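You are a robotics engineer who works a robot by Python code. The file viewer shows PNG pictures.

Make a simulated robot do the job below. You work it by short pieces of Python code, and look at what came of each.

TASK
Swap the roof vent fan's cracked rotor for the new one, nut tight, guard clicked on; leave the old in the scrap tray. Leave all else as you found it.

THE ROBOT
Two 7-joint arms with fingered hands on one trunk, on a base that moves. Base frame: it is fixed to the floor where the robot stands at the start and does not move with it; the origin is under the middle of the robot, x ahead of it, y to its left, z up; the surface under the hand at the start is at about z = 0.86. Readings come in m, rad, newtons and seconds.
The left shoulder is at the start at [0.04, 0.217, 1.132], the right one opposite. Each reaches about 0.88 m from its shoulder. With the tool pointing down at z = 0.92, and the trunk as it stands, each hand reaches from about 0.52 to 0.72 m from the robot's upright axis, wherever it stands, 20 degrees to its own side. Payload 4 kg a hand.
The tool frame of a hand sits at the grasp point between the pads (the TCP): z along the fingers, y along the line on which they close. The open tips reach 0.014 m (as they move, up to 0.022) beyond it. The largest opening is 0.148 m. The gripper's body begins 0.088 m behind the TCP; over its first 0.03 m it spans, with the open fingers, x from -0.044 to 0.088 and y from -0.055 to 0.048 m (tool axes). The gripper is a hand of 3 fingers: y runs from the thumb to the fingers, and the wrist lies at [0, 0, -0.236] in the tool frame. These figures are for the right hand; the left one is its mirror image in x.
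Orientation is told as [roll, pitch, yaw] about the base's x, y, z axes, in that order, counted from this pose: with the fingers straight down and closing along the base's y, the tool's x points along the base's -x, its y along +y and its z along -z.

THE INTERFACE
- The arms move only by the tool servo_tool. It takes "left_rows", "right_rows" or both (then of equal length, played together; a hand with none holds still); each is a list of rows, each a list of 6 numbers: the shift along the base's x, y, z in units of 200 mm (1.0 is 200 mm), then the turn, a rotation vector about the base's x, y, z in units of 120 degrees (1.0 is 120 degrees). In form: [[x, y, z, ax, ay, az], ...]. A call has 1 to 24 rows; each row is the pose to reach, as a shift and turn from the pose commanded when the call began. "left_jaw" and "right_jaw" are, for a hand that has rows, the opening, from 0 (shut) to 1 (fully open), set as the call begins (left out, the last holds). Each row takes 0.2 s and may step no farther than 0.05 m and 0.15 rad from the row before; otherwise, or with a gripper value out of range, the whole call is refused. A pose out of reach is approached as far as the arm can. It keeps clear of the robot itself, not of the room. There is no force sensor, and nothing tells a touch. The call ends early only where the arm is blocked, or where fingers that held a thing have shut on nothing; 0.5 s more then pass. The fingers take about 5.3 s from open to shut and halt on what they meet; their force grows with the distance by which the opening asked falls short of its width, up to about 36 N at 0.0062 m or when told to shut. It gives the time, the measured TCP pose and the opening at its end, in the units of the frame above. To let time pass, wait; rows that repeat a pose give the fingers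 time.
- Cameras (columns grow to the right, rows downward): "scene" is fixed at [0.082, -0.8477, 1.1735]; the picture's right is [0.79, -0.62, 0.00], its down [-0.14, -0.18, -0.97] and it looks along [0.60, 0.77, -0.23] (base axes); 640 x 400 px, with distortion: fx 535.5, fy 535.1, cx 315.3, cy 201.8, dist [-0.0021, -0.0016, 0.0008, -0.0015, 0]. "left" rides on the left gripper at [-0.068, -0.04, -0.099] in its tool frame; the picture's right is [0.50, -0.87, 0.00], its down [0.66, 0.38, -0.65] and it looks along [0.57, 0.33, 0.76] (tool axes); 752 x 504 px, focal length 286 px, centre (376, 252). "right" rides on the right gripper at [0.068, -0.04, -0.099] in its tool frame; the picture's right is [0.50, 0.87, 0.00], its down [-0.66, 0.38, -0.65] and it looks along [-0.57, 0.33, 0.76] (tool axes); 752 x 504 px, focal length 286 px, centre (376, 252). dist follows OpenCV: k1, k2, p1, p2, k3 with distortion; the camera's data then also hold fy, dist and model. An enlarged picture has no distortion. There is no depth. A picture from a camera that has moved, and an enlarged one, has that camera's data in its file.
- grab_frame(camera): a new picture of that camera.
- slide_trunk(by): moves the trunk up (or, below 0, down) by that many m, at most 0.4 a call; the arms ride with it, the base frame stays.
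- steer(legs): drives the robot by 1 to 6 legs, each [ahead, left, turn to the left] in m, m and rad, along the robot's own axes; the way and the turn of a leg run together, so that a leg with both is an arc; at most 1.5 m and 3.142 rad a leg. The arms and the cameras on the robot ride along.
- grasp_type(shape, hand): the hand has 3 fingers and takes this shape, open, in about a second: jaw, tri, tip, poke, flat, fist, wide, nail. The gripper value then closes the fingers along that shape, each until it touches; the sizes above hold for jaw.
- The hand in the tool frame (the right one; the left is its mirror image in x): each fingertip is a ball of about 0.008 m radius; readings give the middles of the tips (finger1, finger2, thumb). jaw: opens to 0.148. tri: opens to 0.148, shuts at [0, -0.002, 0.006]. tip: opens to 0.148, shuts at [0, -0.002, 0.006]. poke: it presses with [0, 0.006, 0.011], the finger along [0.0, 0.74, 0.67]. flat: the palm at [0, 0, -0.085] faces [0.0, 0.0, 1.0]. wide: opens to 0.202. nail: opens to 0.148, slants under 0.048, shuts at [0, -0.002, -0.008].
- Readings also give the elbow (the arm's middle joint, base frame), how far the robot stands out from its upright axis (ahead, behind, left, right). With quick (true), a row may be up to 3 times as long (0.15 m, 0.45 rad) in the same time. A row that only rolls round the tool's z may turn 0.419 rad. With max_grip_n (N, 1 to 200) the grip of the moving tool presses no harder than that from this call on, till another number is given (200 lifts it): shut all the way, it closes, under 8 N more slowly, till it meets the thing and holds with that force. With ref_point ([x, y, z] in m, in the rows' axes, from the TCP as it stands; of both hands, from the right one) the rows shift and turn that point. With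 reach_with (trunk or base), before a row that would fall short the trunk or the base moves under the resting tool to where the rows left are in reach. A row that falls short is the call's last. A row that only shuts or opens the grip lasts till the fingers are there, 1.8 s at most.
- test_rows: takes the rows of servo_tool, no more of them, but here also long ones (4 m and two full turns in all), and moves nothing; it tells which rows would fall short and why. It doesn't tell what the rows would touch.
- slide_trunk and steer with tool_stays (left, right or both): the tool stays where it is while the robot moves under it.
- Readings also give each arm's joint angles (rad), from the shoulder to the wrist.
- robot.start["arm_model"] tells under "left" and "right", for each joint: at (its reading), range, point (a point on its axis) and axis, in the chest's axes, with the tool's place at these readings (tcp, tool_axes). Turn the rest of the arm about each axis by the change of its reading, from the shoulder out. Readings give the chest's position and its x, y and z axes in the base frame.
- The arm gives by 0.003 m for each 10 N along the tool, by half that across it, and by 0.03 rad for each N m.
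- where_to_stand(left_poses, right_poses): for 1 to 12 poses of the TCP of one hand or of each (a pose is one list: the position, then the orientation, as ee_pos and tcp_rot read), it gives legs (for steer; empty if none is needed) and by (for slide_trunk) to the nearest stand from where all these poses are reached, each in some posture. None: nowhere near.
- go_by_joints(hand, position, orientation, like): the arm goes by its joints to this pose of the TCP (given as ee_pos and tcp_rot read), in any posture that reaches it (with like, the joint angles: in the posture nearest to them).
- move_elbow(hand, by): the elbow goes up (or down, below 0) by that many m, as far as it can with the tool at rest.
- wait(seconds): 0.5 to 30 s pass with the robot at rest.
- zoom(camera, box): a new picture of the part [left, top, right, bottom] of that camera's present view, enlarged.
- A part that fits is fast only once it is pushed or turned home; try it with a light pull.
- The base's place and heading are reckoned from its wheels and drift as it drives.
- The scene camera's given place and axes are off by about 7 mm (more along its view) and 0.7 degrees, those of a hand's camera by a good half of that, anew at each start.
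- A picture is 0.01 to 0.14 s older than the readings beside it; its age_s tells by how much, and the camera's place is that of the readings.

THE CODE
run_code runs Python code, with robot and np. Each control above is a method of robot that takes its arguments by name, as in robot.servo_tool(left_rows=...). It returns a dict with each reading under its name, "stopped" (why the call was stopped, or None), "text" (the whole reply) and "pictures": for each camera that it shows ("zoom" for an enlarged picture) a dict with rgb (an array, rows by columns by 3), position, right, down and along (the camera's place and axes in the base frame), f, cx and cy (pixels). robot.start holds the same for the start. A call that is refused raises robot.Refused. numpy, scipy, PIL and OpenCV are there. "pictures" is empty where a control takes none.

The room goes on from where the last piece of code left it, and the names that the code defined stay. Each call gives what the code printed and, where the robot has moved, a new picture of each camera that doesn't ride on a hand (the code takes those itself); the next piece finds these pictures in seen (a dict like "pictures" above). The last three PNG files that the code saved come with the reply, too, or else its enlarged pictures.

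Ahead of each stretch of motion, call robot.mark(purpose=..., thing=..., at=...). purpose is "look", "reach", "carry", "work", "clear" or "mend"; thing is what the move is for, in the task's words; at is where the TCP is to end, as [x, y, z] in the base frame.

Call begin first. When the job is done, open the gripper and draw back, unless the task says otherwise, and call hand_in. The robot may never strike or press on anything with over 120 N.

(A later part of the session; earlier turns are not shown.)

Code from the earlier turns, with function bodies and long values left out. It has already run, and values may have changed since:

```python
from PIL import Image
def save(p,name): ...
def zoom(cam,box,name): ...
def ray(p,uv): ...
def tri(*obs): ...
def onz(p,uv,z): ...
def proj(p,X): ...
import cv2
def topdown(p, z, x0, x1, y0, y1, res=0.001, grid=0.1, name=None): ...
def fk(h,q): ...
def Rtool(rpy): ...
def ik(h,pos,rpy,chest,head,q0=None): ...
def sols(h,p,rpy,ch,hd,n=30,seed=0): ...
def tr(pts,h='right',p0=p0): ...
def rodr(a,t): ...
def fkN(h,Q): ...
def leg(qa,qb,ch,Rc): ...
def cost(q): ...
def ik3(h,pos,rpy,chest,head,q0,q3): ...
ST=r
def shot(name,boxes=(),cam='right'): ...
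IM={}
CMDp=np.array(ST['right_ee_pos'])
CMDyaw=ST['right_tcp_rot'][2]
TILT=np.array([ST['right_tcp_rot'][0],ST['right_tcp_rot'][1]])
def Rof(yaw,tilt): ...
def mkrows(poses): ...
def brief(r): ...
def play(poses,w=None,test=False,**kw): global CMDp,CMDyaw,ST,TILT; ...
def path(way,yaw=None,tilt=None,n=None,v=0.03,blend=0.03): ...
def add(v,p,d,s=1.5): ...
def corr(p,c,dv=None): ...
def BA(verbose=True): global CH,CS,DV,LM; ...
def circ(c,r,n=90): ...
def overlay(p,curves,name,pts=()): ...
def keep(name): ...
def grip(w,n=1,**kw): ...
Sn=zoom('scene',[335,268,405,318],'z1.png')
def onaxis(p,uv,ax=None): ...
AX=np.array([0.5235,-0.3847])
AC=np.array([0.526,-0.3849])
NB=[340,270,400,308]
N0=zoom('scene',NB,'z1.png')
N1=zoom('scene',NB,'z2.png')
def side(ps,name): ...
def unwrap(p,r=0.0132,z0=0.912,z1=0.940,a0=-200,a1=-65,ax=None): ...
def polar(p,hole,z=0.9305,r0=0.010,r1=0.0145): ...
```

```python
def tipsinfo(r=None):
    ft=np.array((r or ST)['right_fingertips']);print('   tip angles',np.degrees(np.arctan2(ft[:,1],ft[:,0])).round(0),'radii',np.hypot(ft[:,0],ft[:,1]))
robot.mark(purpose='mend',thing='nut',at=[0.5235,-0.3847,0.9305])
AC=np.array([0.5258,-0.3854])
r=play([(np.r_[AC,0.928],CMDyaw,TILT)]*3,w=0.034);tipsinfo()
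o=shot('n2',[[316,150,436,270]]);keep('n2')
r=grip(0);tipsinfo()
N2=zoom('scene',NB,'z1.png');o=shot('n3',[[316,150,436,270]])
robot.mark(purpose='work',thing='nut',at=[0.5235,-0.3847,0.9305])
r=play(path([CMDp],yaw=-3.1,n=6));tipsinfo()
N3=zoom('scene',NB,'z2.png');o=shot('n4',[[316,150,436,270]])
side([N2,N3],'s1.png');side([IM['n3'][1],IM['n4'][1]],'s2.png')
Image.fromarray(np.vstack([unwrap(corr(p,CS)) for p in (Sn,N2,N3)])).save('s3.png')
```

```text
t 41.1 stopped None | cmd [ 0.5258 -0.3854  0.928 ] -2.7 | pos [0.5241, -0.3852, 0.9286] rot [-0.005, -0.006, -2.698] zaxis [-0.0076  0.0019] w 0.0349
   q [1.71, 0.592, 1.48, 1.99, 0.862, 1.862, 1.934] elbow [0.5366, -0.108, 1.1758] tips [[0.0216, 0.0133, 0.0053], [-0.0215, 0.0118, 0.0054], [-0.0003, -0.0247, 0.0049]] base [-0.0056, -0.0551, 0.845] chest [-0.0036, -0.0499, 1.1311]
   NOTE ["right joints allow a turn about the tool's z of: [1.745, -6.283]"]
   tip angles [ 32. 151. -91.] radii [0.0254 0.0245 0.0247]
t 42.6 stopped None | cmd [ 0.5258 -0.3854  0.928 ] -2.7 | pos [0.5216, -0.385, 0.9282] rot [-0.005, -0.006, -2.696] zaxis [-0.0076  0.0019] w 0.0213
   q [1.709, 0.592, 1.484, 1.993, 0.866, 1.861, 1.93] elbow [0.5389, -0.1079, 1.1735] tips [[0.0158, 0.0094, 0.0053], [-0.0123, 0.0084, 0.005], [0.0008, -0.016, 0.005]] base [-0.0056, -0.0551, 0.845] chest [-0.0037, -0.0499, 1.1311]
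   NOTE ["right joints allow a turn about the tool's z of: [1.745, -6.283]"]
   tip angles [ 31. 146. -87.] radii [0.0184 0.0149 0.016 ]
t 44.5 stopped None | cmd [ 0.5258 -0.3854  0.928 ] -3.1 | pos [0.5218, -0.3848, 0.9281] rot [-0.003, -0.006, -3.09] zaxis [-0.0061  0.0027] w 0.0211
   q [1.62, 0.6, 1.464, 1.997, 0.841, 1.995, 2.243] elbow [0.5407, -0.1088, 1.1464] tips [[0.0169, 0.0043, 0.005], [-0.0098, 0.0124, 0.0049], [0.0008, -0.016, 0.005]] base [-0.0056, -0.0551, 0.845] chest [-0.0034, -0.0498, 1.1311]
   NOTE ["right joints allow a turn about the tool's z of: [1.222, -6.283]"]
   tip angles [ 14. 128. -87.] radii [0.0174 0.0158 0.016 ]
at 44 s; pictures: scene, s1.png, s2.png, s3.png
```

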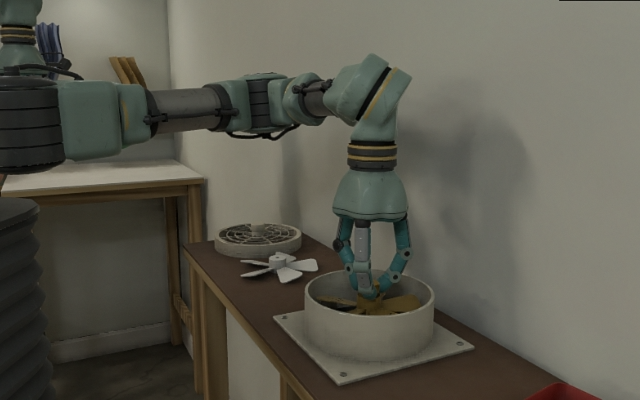

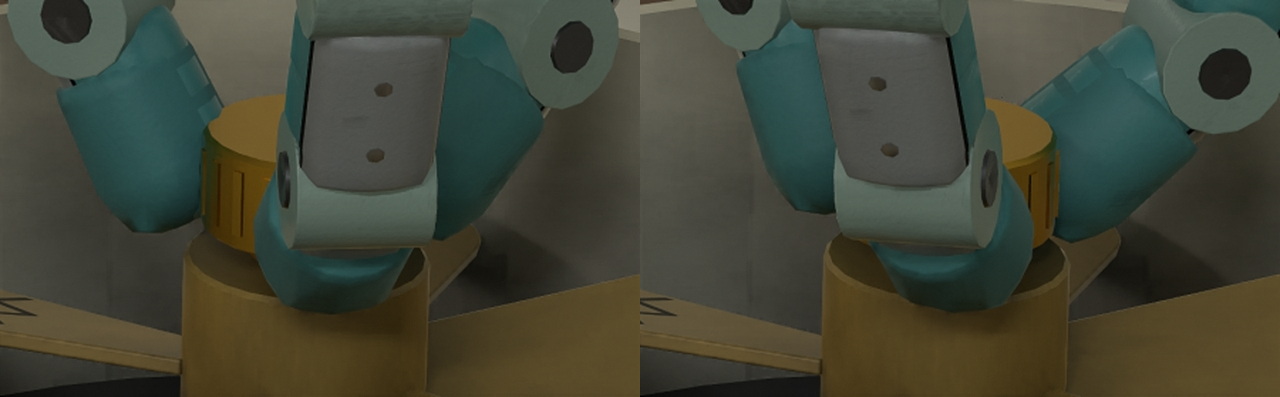

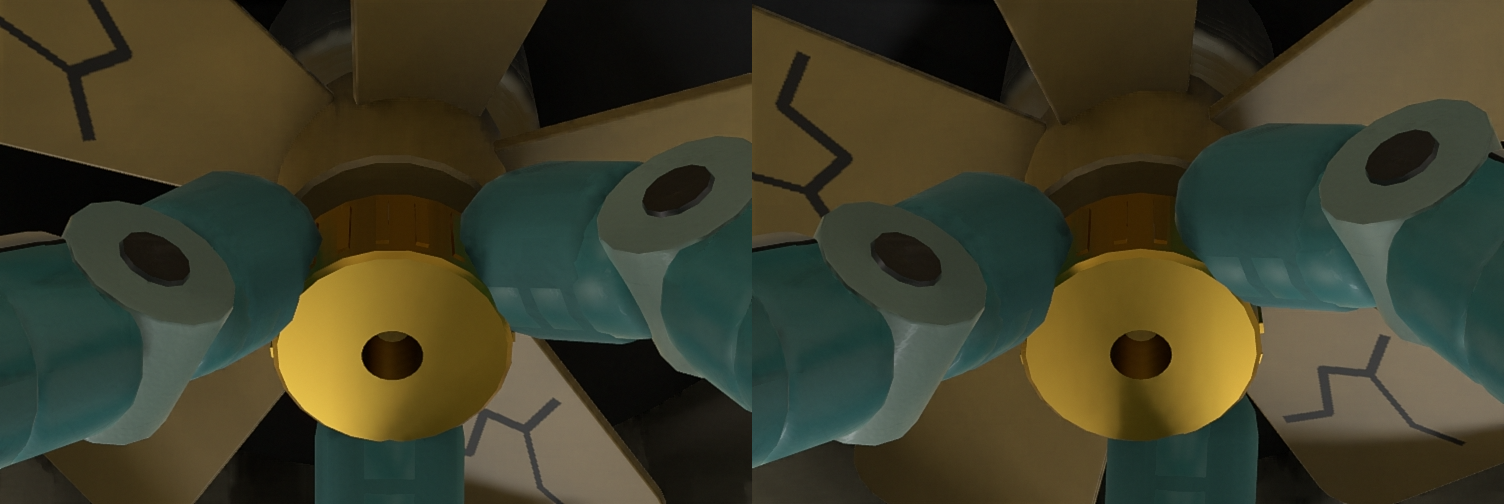

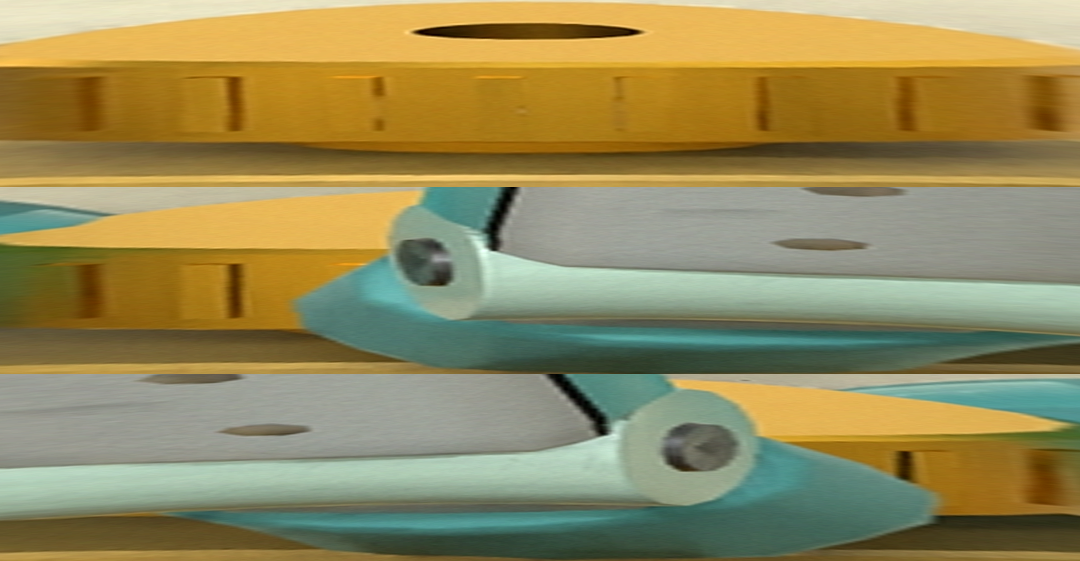

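```python
robot.mark(purpose='work',thing='nut',at=[0.5235,-0.3847,0.9305])
r=play(path([CMDp],yaw=-3.4,n=3));tipsinfo()
N4=zoom('scene',NB,'z2.png');o=shot('n5',[[316,150,436,270]])
r=play(path([CMDp],yaw=-3.0,n=5));tipsinfo()
N5=zoom('scene',NB,'z2.png');o=shot('n6',[[316,150,436,270]])
side([N4,N5],'s1.png');side([IM['n5'][1],IM['n6'][1]],'s2.png')
Image.fromarray(np.vstack([unwrap(corr(p,CS)) for p in (Sn,N4,N5)])).save('s3.png')
```

```text
t 45.8 stopped None | cmd [ 0.5258 -0.3854  0.928 ] -3.4 | pos [0.5233, -0.3841, 0.9276] rot [-0.002, -0.009, 2.911] zaxis [-0.0083  0.004 ] w 0.0215
   q [1.583, 0.604, 1.452, 1.991, 0.813, 2.061, 2.491] elbow [0.5447, -0.1098, 1.1376] tips [[0.0189, 0.0021, 0.0047], [-0.0128, 0.0084, 0.0047], [-0.0001, -0.0158, 0.0044]] base [-0.0056, -0.055, 0.845] chest [-0.0031, -0.0492, 1.1297]
   NOTE ["right joints allow a turn about the tool's z of: [1.047, -6.283]"]
   tip angles [  6. 147. -90.] radii [0.019  0.0153 0.0158]
t 47.5 stopped None | cmd [ 0.5258 -0.3854  0.928 ] -3.0 | pos [0.5414, -0.3793, 0.9322] rot [0.001, 0.02, -2.982] zaxis [0.0199 0.0022] w 0.0
   q [1.665, 0.59, 1.452, 1.977, 0.853, 1.97, 2.176] elbow [0.5399, -0.1048, 1.1584] tips [[-0.0022, 0.0169, 0.001], [-0.0047, -0.0168, -0.0007], [-0.0005, 0.0067, -0.0044]] base [-0.0053, -0.055, 0.845] chest [0.0032, -0.049, 1.13]
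   NOTE ["right joints allow a turn about the tool's z of: [1.396, -6.283]"]
   tip angles [  97. -106.   94.] radii [0.017  0.0174 0.0067]
at 47 s; pictures: scene, s1.png, s2.png, s3.png
```

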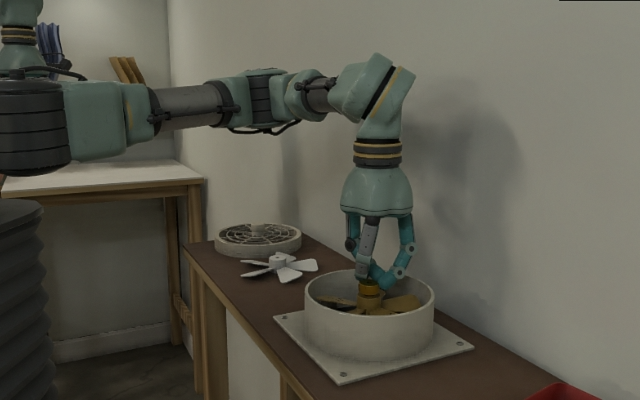

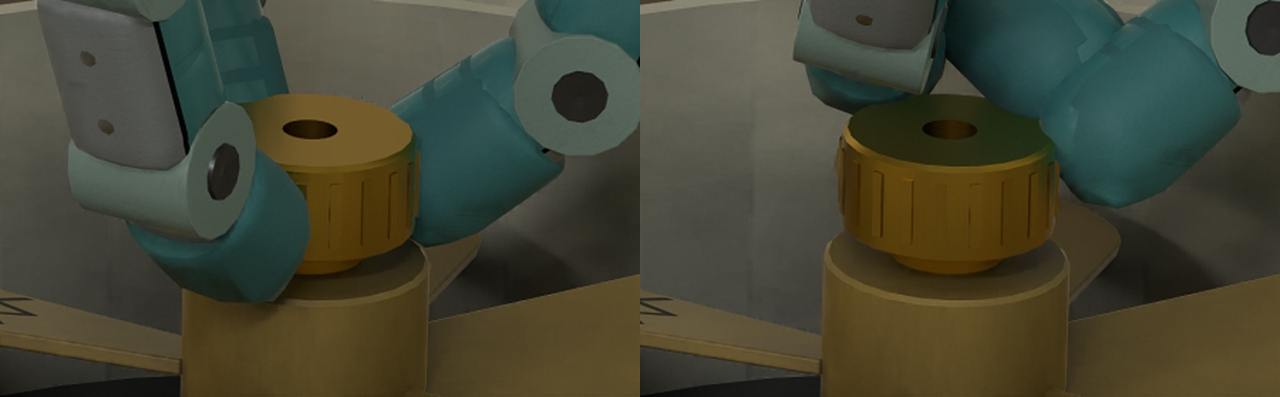

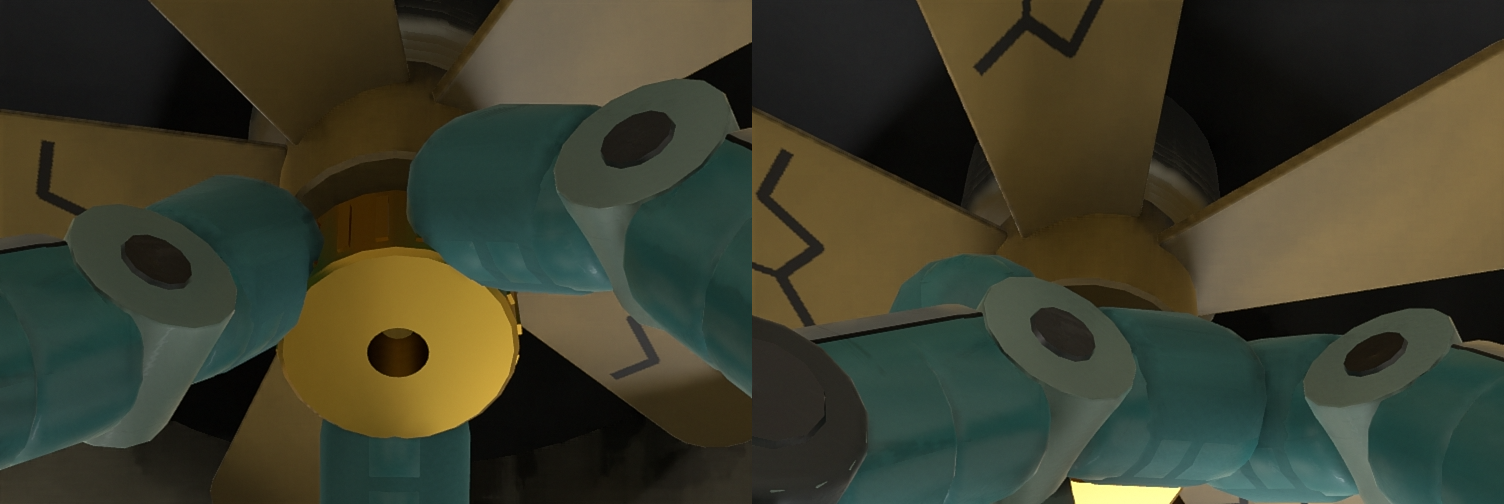

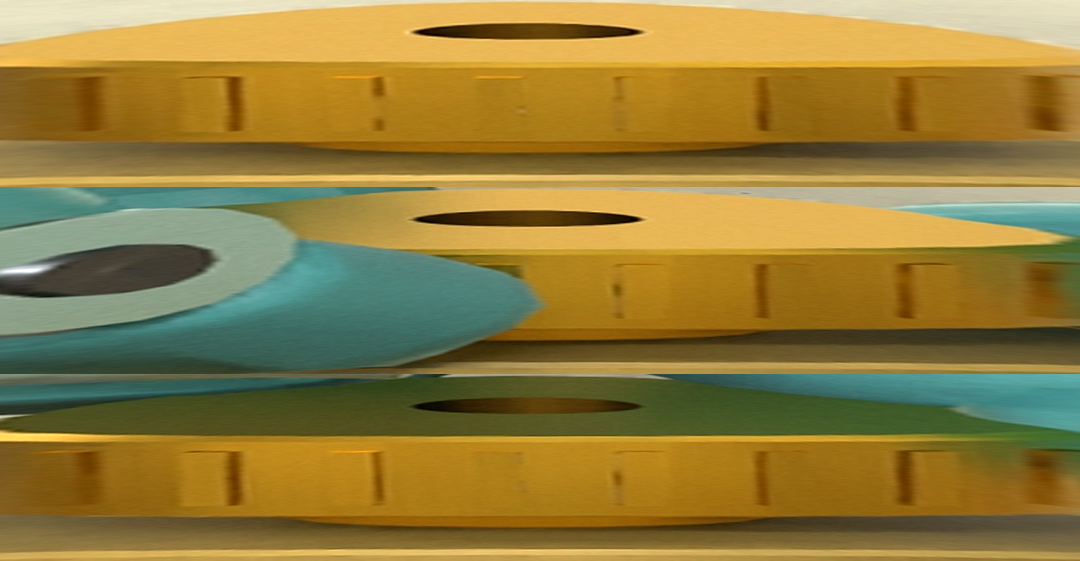

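```python
def tcp_of(p):
    A=np.stack([p['right'],p['down'],p['along']],1);At=np.array([[0.5,0.866,0],[-0.656,0.379,-0.653],[-0.566,0.327,0.757]]).T
    R=A@np.linalg.inv(At);return p['position']-R@np.array([0.068,-0.04,-0.099])
for n in ['f','n0','n1','n1b','n2','n3','n4','n5','n6']:
    print(n,IM[n][0]['tcp'],[tcp_of(p) for p in IM[n]])
rr=robot.grab_frame(camera='right');print(rr['text'],tcp_of(rr['pictures']['right']));save(rr['pictures']['right'],'z1.png')
Sx=zoom('scene',[300,200,450,320],'z2.png')
```

```text
f [ 0.5238 -0.3839  0.9749] [array([ 0.5247, -0.3843,  0.9741]), array([ 0.5247, -0.3843,  0.9741])]
n0 [ 0.5249 -0.3835  0.9311] [array([ 0.5248, -0.3831,  0.9277]), array([ 0.5248, -0.3831,  0.9277])]
n1 [ 0.5235 -0.381   0.9268] [array([ 0.5258, -0.3828,  0.9277]), array([ 0.5258, -0.3828,  0.9277])]
n1b [ 0.5235 -0.381   0.9268] [array([ 0.5258, -0.3828,  0.9277]), array([ 0.5258, -0.3828,  0.9277])]
n2 [ 0.5241 -0.3852  0.9286] [array([ 0.5232, -0.3837,  0.9292]), array([ 0.5232, -0.3837,  0.9292])]
n3 [ 0.5216 -0.385   0.9282] [array([ 0.5225, -0.3832,  0.9286]), array([ 0.5225, -0.3832,  0.9286])]
n4 [ 0.5218 -0.3848  0.9281] [array([ 0.5228, -0.3851,  0.9286]), array([ 0.5228, -0.3851,  0.9286])]
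n5 [ 0.5233 -0.3841  0.9276] [array([ 0.5224, -0.3832,  0.9283]), array([ 0.5224, -0.3832,  0.9283])]
n6 [ 0.5414 -0.3793  0.9322] [array([ 0.5413, -0.3801,  0.9315]), array([ 0.5413, -0.3801,  0.9315])]
taken [ 0.5413 -0.3801  0.9315]
at 47 s; pictures: z1.png, z2.png
```

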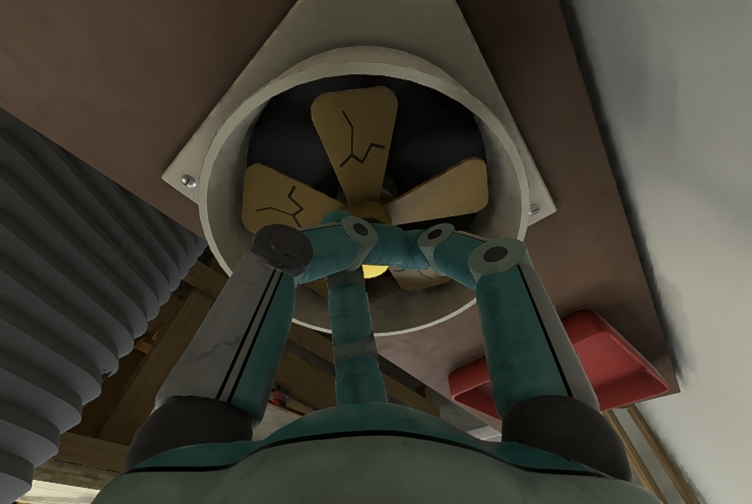

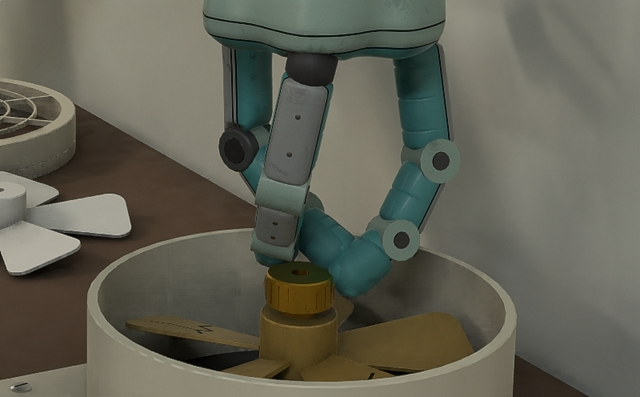

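```python
robot.mark(purpose='mend',thing='nut',at=[0.5235,-0.3847,0.945])
r=play(path([[*AC,0.943]],yaw=-3.3,n=8),w=0.04);tipsinfo()
Sx=zoom('scene',[300,200,450,320],'z2.png');o=shot('n7',[[316,150,436,270]])
```

```text
t 49.8 stopped None | cmd [ 0.5258 -0.3854  0.943 ] -3.3 | pos [0.5236, -0.3844, 0.9458] rot [-0.002, -0.005, 2.983] zaxis [-0.0046  0.0028] w 0.0405
   q [1.627, 0.604, 1.403, 1.983, 0.77, 2.072, 2.416] elbow [0.5432, -0.1105, 1.1501] tips [[0.0241, 0.0147, 0.0058], [-0.024, 0.0148, 0.0064], [0.0003, -0.0281, 0.0056]] base [-0.0056, -0.0551, 0.845] chest [-0.0035, -0.0495, 1.1294]
   NOTE ["right joints allow a turn about the tool's z of: [1.047, -6.283]"]
   tip angles [ 31. 148. -89.] radii [0.0282 0.0282 0.0281]
at 50 s; pictures: scene, z2.png, n7_0.png, n7_1.png
```

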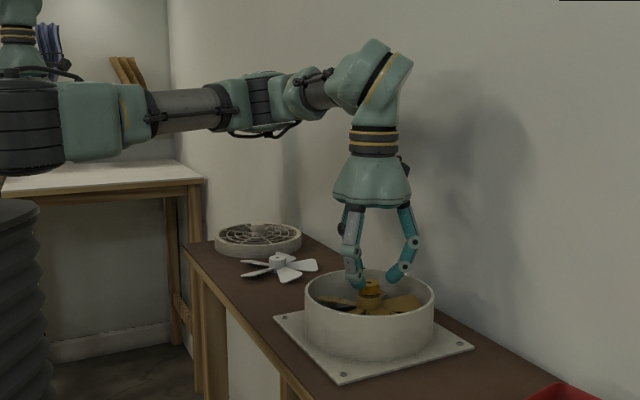

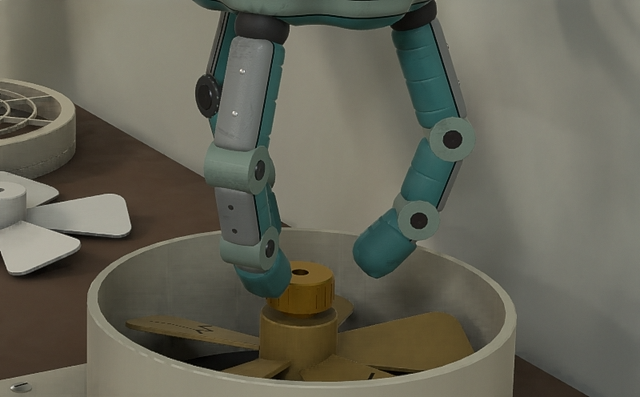

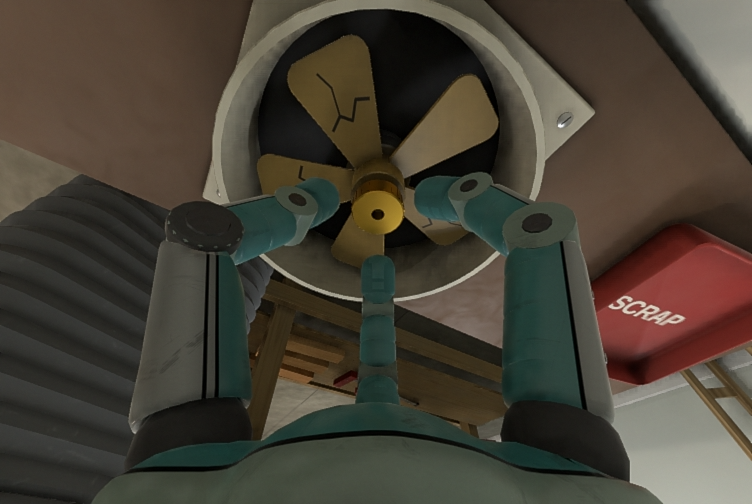

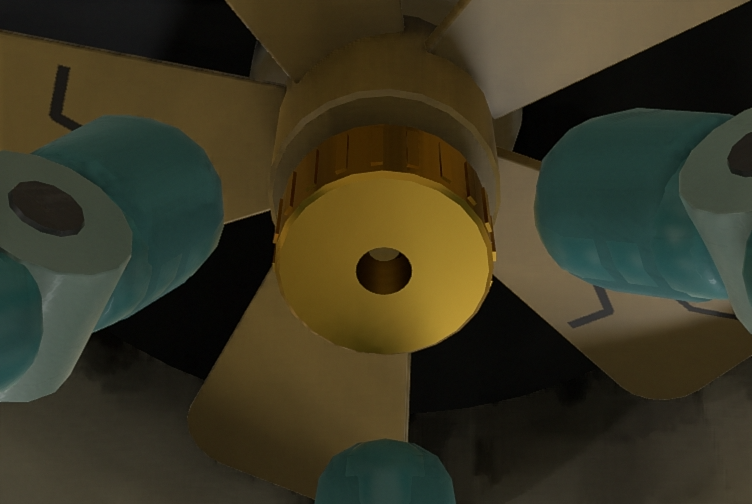

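```python
robot.mark(purpose='reach',thing='nut',at=[0.5235,-0.3847,0.93])
r=play(path([[*AC,0.9275]],yaw=-3.6,n=4),w=0.034)
r=grip(0,max_grip_n=15);tipsinfo()
N6=zoom('scene',NB,'z2.png');o=shot('n8',[[316,150,436,270]])
robot.mark(purpose='work',thing='nut',at=[0.5235,-0.3847,0.93])
y0=CMDyaw
r=play([(CMDp,y0+0.4*(i+1),TILT) for i in range(2)]);tipsinfo()
N7=zoom('scene',NB,'z2.png');o=shot('n9',[[316,150,436,270]])
side([N6,N7],'s1.png');side([IM['n8'][1],IM['n9'][1]],'s2.png')
Image.fromarray(np.vstack([unwrap(corr(p,CS)) for p in (Sn,N6,N7)])).save('s3.png')
```

```text
t 51.0 stopped None | cmd [ 0.5258 -0.3854  0.9275] -3.6 | pos [0.524, -0.385, 0.9299] rot [-0.006, -0.005, 2.688] zaxis [-0.0019  0.0076] w 0.0346
   q [1.532, 0.613, 1.44, 1.991, 0.792, 2.15, 2.656] elbow [0.5428, -0.1144, 1.126] tips [[0.0217, 0.0132, 0.0061], [-0.0226, 0.0128, 0.006], [0.0003, -0.0246, 0.0066]] base [-0.0056, -0.0551, 0.845] chest [-0.0037, -0.0507, 1.1308]
   NOTE ["right joints allow a turn about the tool's z of: [0.873, -6.283]"]
t 52.3 stopped None | cmd [ 0.5258 -0.3854  0.9275] -3.6 | pos [0.5235, -0.3848, 0.9294] rot [-0.006, -0.005, 2.688] zaxis [-0.0019  0.0076] w 0.0222
   q [1.531, 0.613, 1.442, 1.991, 0.792, 2.149, 2.656] elbow [0.5442, -0.1106, 1.1231] tips [[0.0158, 0.0092, 0.005], [-0.0148, 0.0091, 0.0057], [0.0, -0.0187, 0.0058]] base [-0.0056, -0.0551, 0.845] chest [-0.0039, -0.0507, 1.1308]
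   NOTE ["right joints allow a turn about the tool's z of: [0.873, -6.283]"]
   tip angles [ 30. 148. -90.] radii [0.0183 0.0174 0.0187]
t 53.4 stopped None | cmd [ 0.5258 -0.3854  0.9275] -2.8 | pos [0.5235, -0.3866, 0.9299] rot [-0.003, -0.001, -2.802] zaxis [-0.0019  0.0025] w 0.0224
   q [1.688, 0.597, 1.475, 1.995, 0.864, 1.897, 2.011] elbow [0.5421, -0.1085, 1.1683] tips [[0.0159, 0.0099, 0.0056], [-0.0152, 0.0076, 0.0047], [-0.0003, -0.0184, 0.0053]] base [-0.0056, -0.0551, 0.845] chest [-0.004, -0.0509, 1.1305]
   NOTE ["right joints allow a turn about the tool's z of: [1.571, -6.283]"]
   tip angles [ 32. 153. -91.] radii [0.0187 0.017  0.0184]
at 53 s; pictures: scene, s1.png, s2.png, s3.png
```

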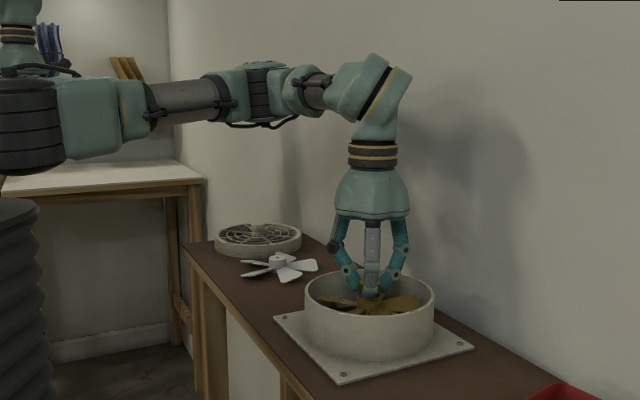

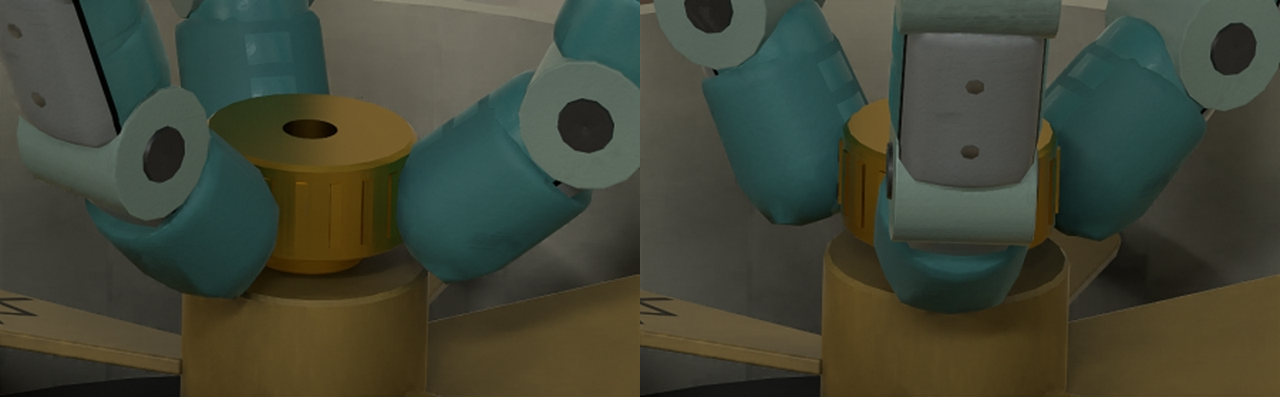

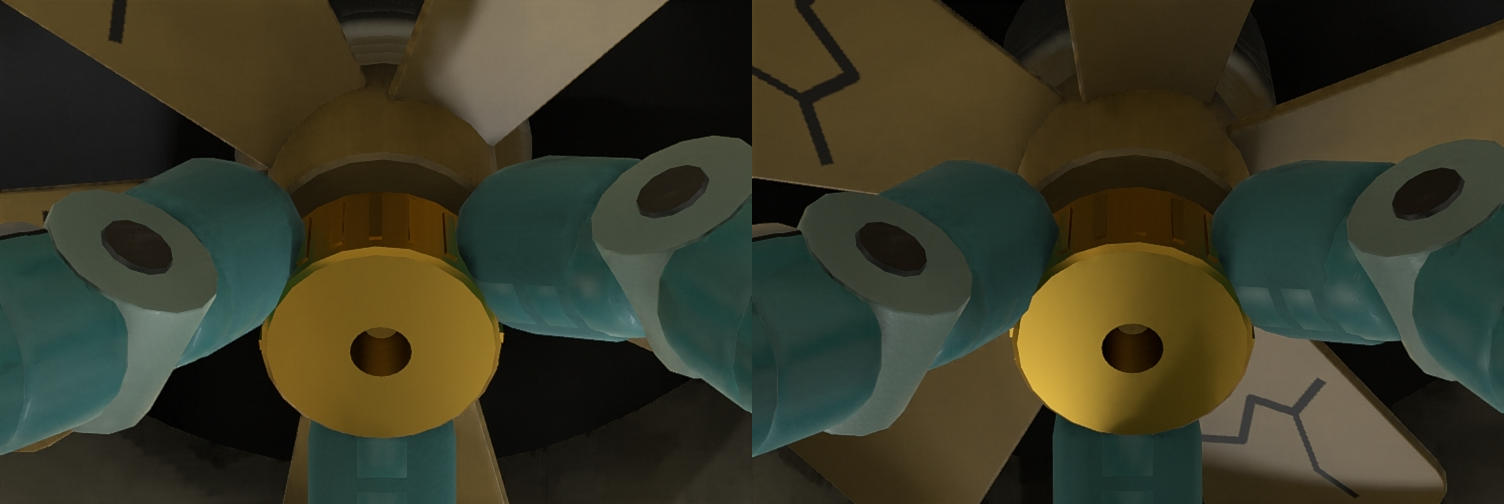

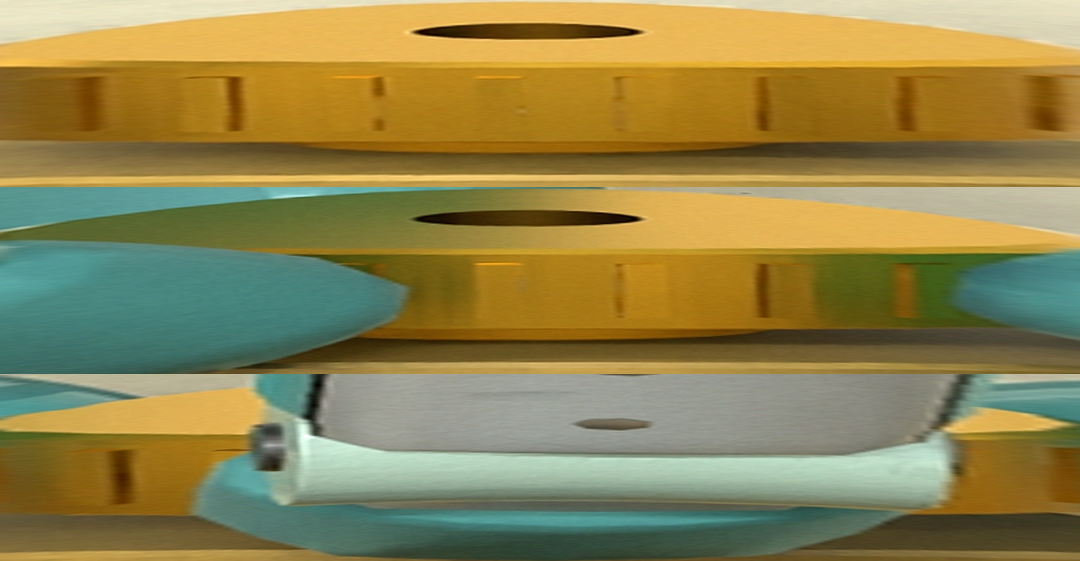

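```python
def twist(yaw,dz=0,step=0.36,xy=None,test=False,**kw):
    n=int(np.ceil(abs(yaw-CMDyaw)/step));p1=CMDp+[0,0,dz]
    if xy is not None: p1[:2]=xy
    return play([(CMDp+(p1-CMDp)*u,CMDyaw+(yaw-CMDyaw)*u,TILT) for u in np.arange(1,n+1)/n],test=test,**kw)
robot.mark(purpose='work',thing='nut',at=[0.5235,-0.3847,0.932])
twist(2.45,0.002,test=True)
r=twist(2.45,0.002);tipsinfo()
N8=zoom('scene',NB,'z2.png');o=shot('n10',[[316,150,436,270]])
side([N6,N8],'s1.png');side([IM['n9'][1],IM['n10'][1]],'s2.png')
Image.fromarray(np.vstack([unwrap(corr(p,CS)) for p in (Sn,N8)])).save('s3.png')
```

```text
every row is in reach
right fingertips at the last pose, as now bent (base frame): [[0.53, -0.403, 0.926], [0.507, -0.382, 0.926], [0.535, -0.371, 0.926]]
t 57.1 stopped None | cmd [ 0.5258 -0.3854  0.9295] 2.45 | pos [0.5225, -0.3844, 0.9302] rot [-0.001, -0.007, 2.452] zaxis [-0.0048  0.0052] w 0.0225
   q [2.779, 0.623, 1.723, 1.995, 0.384, 0.644, -2.133] elbow [0.4241, -0.2484, 1.3898] tips [[0.0165, 0.0091, 0.0051], [-0.0132, 0.0079, 0.0051], [-0.0003, -0.0184, 0.0053]] base [-0.0056, -0.0551, 0.845] chest [-0.0041, -0.0516, 1.1317]
   NOTE ["right joints allow a turn about the tool's z of: [6.283, -1.222]"]
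   tip angles [ 29. 149. -91.] radii [0.0188 0.0154 0.0184]
at 57 s; pictures: scene, s1.png, s2.png, s3.png
```

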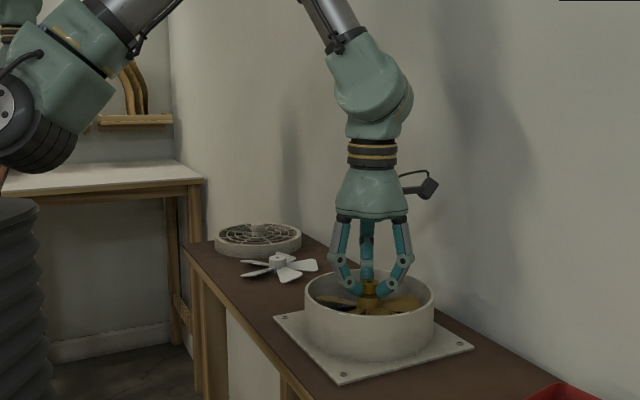

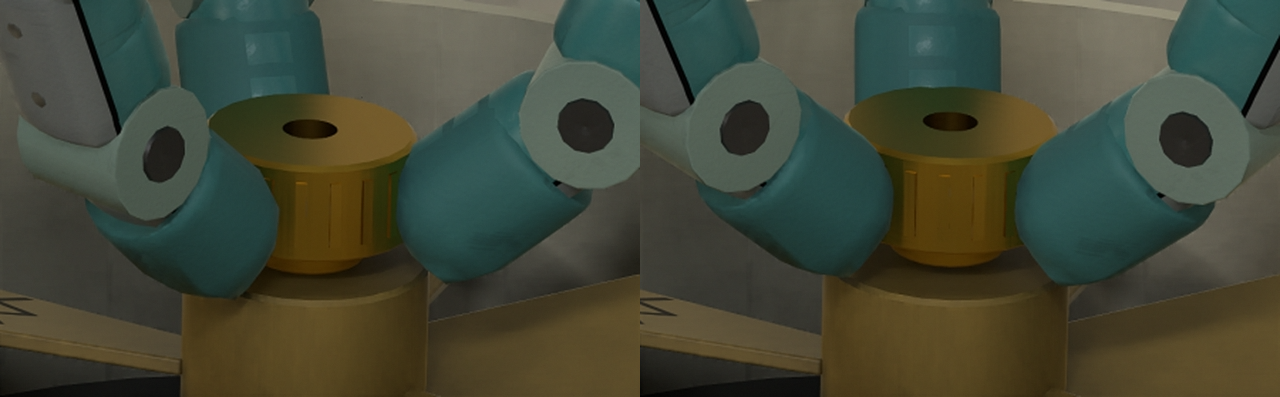

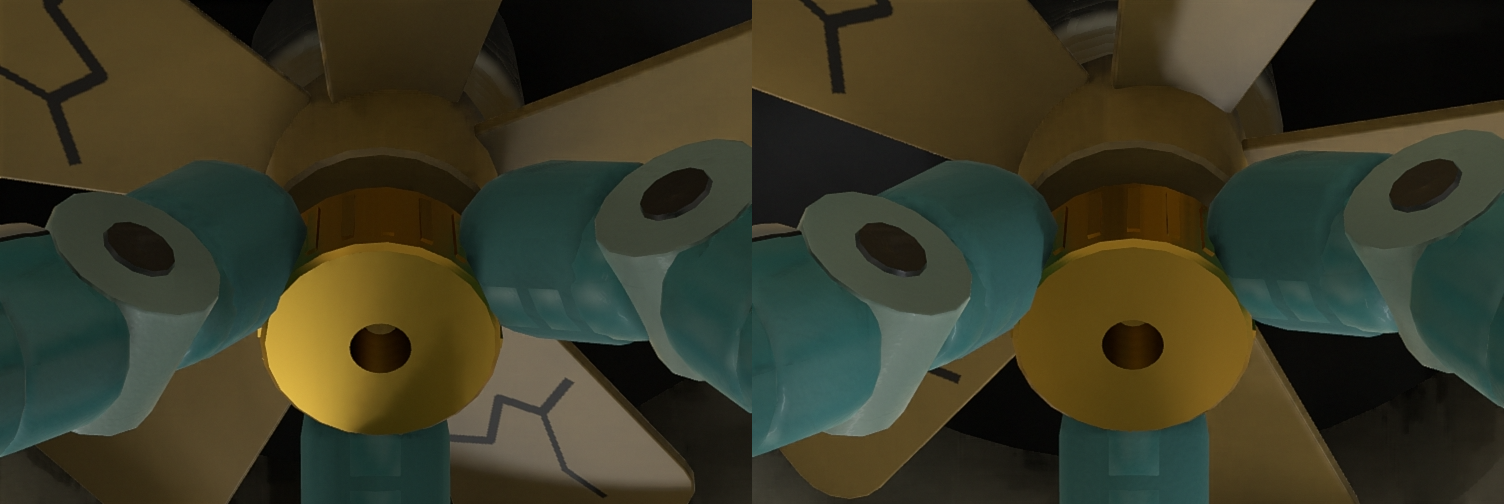

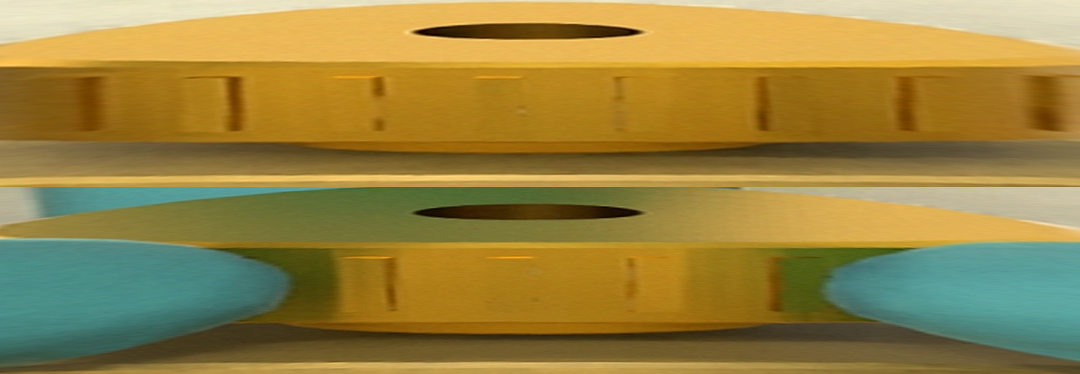

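```python
def stroke(w,yaw,z,step=0.38,**kw):
    n=int(np.ceil(abs(yaw-CMDyaw)/step));p1=np.r_[AC,z]
    return play([(CMDp.copy(),CMDyaw,TILT)]+[(CMDp+(p1-CMDp)*u,CMDyaw+(yaw-CMDyaw)*u,TILT) for u in np.arange(1,n+1)/n],w=w,**kw)
def hole(p,roi=(270,20,350,170)):
    im=np.asarray(p['rgb']).astype(np.float32);t=np.asarray(N6['rgb']).astype(np.float32)[112:146,275:345]
    m=cv2.matchTemplate(im[roi[1]:roi[3],roi[0]-30:roi[2]+30,0],t[...,0],cv2.TM_CCOEFF_NORMED);_,s,_,l=cv2.minMaxLoc(m)
    uv=(l[0]+roi[0]-30+35,l[1]+roi[1]+17);print('   hole',uv,round(s,2),onaxis(corr(p,CS),uv))
hole(N6);hole(N8)
robot.mark(purpose='work',thing='nut',at=[0.5235,-0.3847,0.933])
r=stroke(0.036,-3.8,0.929);N9=zoom('scene',NB,'z2.png');hole(N9)
r=stroke(0,2.45,0.932);tipsinfo()
N10=zoom('scene',NB,'z2.png');hole(N10);o=shot('n11',[[316,150,436,270]])
side([N9,N10],'s1.png');side([IM['n10'][1],IM['n11'][1]],'s2.png')
```

```text
hole (310, 129) 1.0 [ 0.5235 -0.3847  0.9305]
   hole (311, 122) 0.92 [ 0.5236 -0.3848  0.9314]
t 62.0 stopped None | cmd [ 0.5258 -0.3854  0.929 ] -3.8 | pos [0.5237, -0.3859, 0.9313] rot [0.003, 0.002, 2.481] zaxis [-0.0003 -0.0036] w 0.0367
   q [1.321, 0.637, 1.391, 1.997, 0.606, 2.548, 2.587] elbow [0.5378, -0.1274, 1.067] tips [[0.0223, 0.0129, 0.0057], [-0.0235, 0.0129, 0.0059], [0.0005, -0.0258, 0.0055]] base [-0.0056, -0.0551, 0.845] chest [-0.0051, -0.0511, 1.1294]
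   NOTE ["right joints allow a turn about the tool's z of: [0.524, -6.283]"]
   hole (311, 122) 0.95 [ 0.5236 -0.3848  0.9314]
t 67.1 stopped None | cmd [ 0.5258 -0.3854  0.932 ] 2.45 | pos [0.5232, -0.386, 0.9318] rot [0.002, -0.003, 2.455] zaxis [-0.0036  0.0004] w 0.0233
   q [2.761, 0.613, 1.721, 1.995, 0.396, 0.654, -2.147] elbow [0.4256, -0.2426, 1.3935] tips [[0.0167, 0.009, 0.0056], [-0.0141, 0.008, 0.0056], [0.0, -0.0194, 0.0048]] base [-0.0056, -0.0551, 0.845] chest [-0.0042, -0.0518, 1.1304]
   NOTE ["right joints allow a turn about the tool's z of: [6.283, -1.222]"]
   tip angles [ 28. 150. -90.] radii [0.019  0.0162 0.0194]
   hole (311, 114) 0.9 [ 0.5235 -0.3847  0.9324]
at 67 s; pictures: scene, n11_1.png, s1.png, s2.png
```

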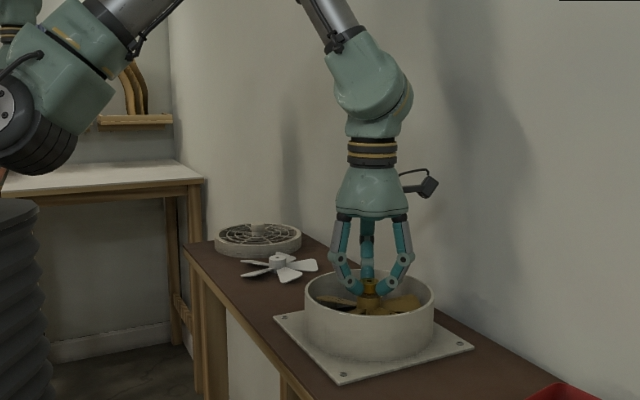

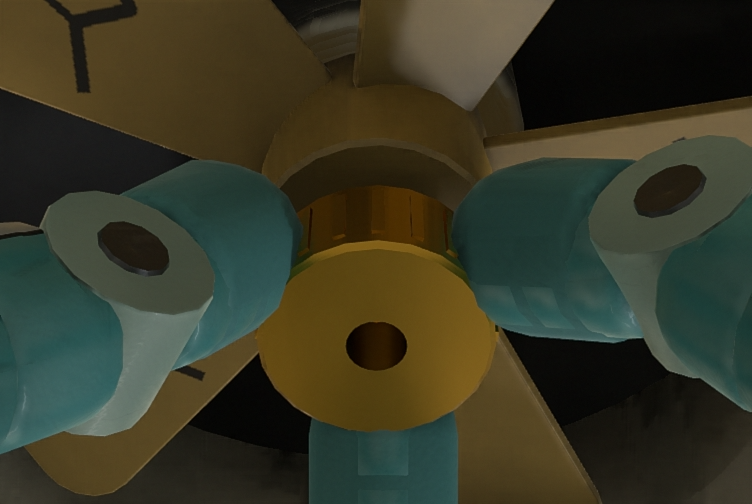

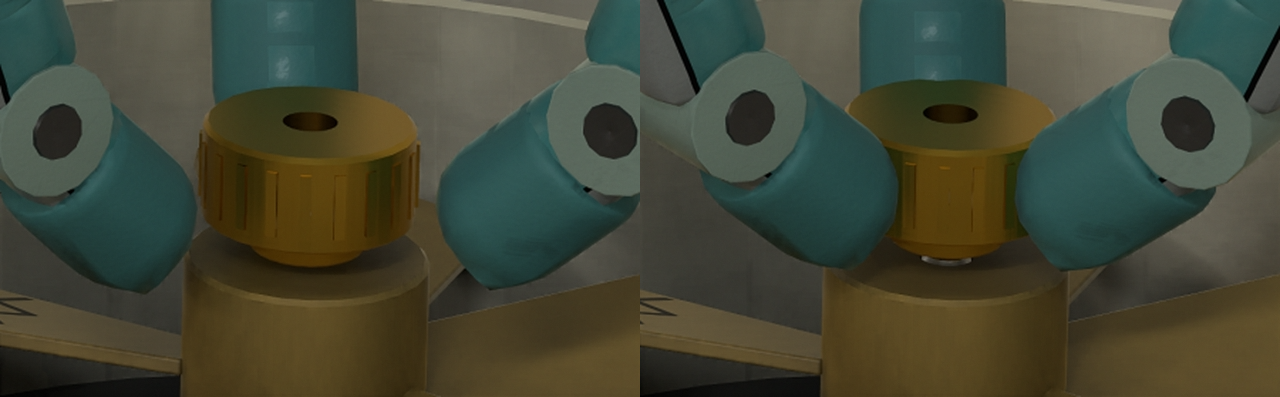

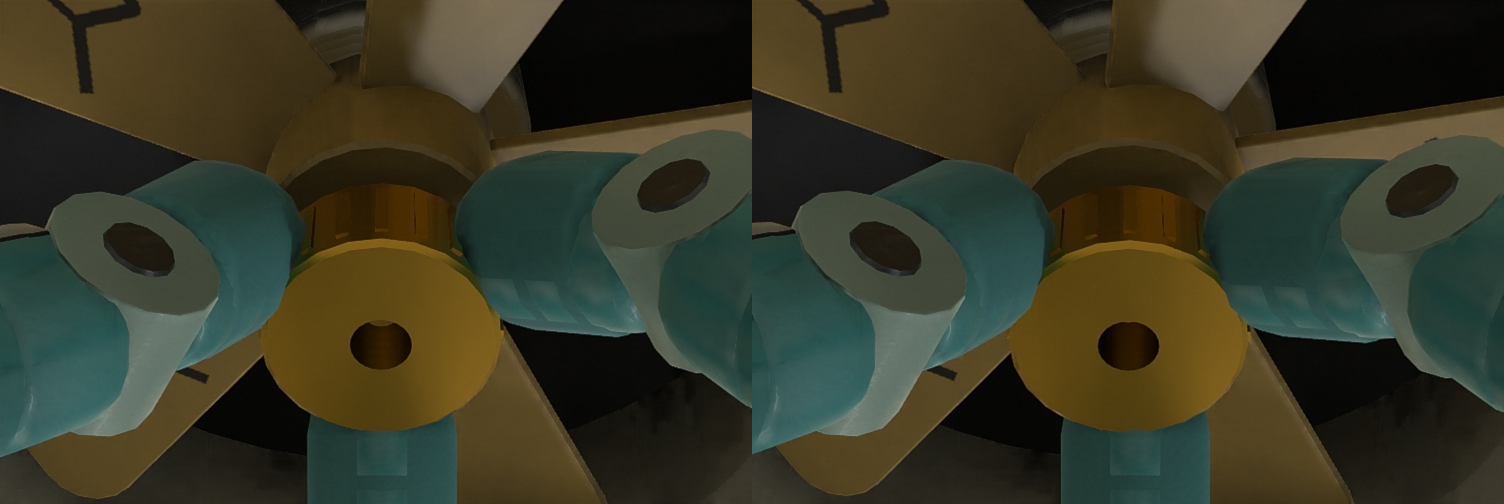

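```python
def hole(p,roi=(240,20,380,170)):
    im=np.asarray(p['rgb']).astype(np.float32);t=np.asarray(N6['rgb']).astype(np.float32)[112:146,275:345]
    m=cv2.matchTemplate(im[roi[1]:roi[3],roi[0]:roi[2],0],t[...,0],cv2.TM_CCOEFF_NORMED);_,s,_,l=cv2.minMaxLoc(m)
    uv=(l[0]+roi[0]+35,l[1]+roi[1]+17);X=onaxis(corr(p,CS),uv);print('   hole',uv,round(s,2),X);return X,uv,s
zn=0.9324;turns=2
for it in range(2):
    robot.mark(purpose='work',thing='nut',at=[0.5235,-0.3847,round(zn+0.001,4)])
    r=stroke(0.036,-3.8,zn-0.0024)
    if r['stopped']: break
    r=stroke(0,2.45,zn+0.001);tipsinfo();turns+=1
    N10=zoom('scene',NB,'z2.png');X,uv,s=hole(N10);o=shot('n12',[[316,150,436,270]])
    rise=X[2]-zn;zn=float(X[2]);print('turns',turns,'rise',rise)
    if r['stopped'] or abs(rise-0.001)>0.0003 or abs(uv[0]-310.5)>2: break
```

```text
t 72.0 stopped None | cmd [ 0.5258 -0.3854  0.93  ] -3.8 | pos [0.5225, -0.3857, 0.9318] rot [0.002, -0.004, 2.482] zaxis [-0.0044  0.0009] w 0.0354
   q [1.325, 0.639, 1.391, 1.991, 0.599, 2.548, 2.587] elbow [0.5374, -0.126, 1.0692] tips [[0.0228, 0.0129, 0.0056], [-0.0227, 0.0126, 0.0059], [-0.0003, -0.0256, 0.0059]] base [-0.0056, -0.0551, 0.845] chest [-0.0049, -0.0503, 1.1303]
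   NOTE ["right joints allow a turn about the tool's z of: [0.524, -6.283]"]
t 77.1 stopped None | cmd [ 0.5258 -0.3854  0.9334] 2.45 | pos [0.5226, -0.3856, 0.9322] rot [0.001, -0.007, 2.454] zaxis [-0.006   0.0037] w 0.0195
   q [2.773, 0.614, 1.717, 1.991, 0.379, 0.66, -2.135] elbow [0.4248, -0.2436, 1.393] tips [[0.0155, 0.0094, 0.0059], [-0.0141, 0.0073, 0.0062], [0.0001, -0.017, 0.0065]] base [-0.0056, -0.0551, 0.845] chest [-0.0049, -0.0508, 1.1301]
   NOTE ["right joints allow a turn about the tool's z of: [6.283, -1.222]"]
   tip angles [ 31. 153. -90.] radii [0.0181 0.0159 0.017 ]
   hole (311, 106) 0.89 [ 0.5235 -0.3847  0.9334]
turns 3 rise 0.0010246383814618287
t 82.2 stopped None | cmd [ 0.5258 -0.3854  0.931 ] -3.8 | pos [0.5247, -0.3853, 0.9332] rot [0.003, -0.006, 2.485] zaxis [-0.0066  0.0013] w 0.0342
   q [1.314, 0.641, 1.389, 1.986, 0.586, 2.571, 2.571] elbow [0.5382, -0.1317, 1.0642] tips [[0.0216, 0.0128, 0.0062], [-0.0214, 0.0132, 0.0059], [-0.0004, -0.0265, 0.0055]] base [-0.0056, -0.0551, 0.845] chest [-0.0039, -0.051, 1.1313]
   NOTE ["right joints allow a turn about the tool's z of: [0.524, -6.283]"]
t 87.3 stopped None | cmd [ 0.5258 -0.3854  0.9344] 2.45 | pos [0.5244, -0.3841, 0.934] rot [0.0, -0.004, 2.454] zaxis [-0.0031  0.0025] w 0.019
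   q [2.773, 0.611, 1.719, 1.991, 0.377, 0.66, -2.131] elbow [0.4251, -0.2427, 1.3928] tips [[0.015, 0.0095, 0.0064], [-0.0157, 0.0089, 0.0054], [0.0002, -0.0168, 0.0048]] base [-0.0056, -0.055, 0.845] chest [-0.0034, -0.0515, 1.1308]
   NOTE ["right joints allow a turn about the tool's z of: [6.283, -1.222]"]
   tip angles [ 32. 150. -89.] radii [0.0178 0.018  0.0168]
   hole (312, 98) 0.86 [ 0.5236 -0.3848  0.9345]
turns 4 rise 0.0010277703417854722
at 87 s; pictures: scene, z2.png, n12_0.png, n12_1.png
```

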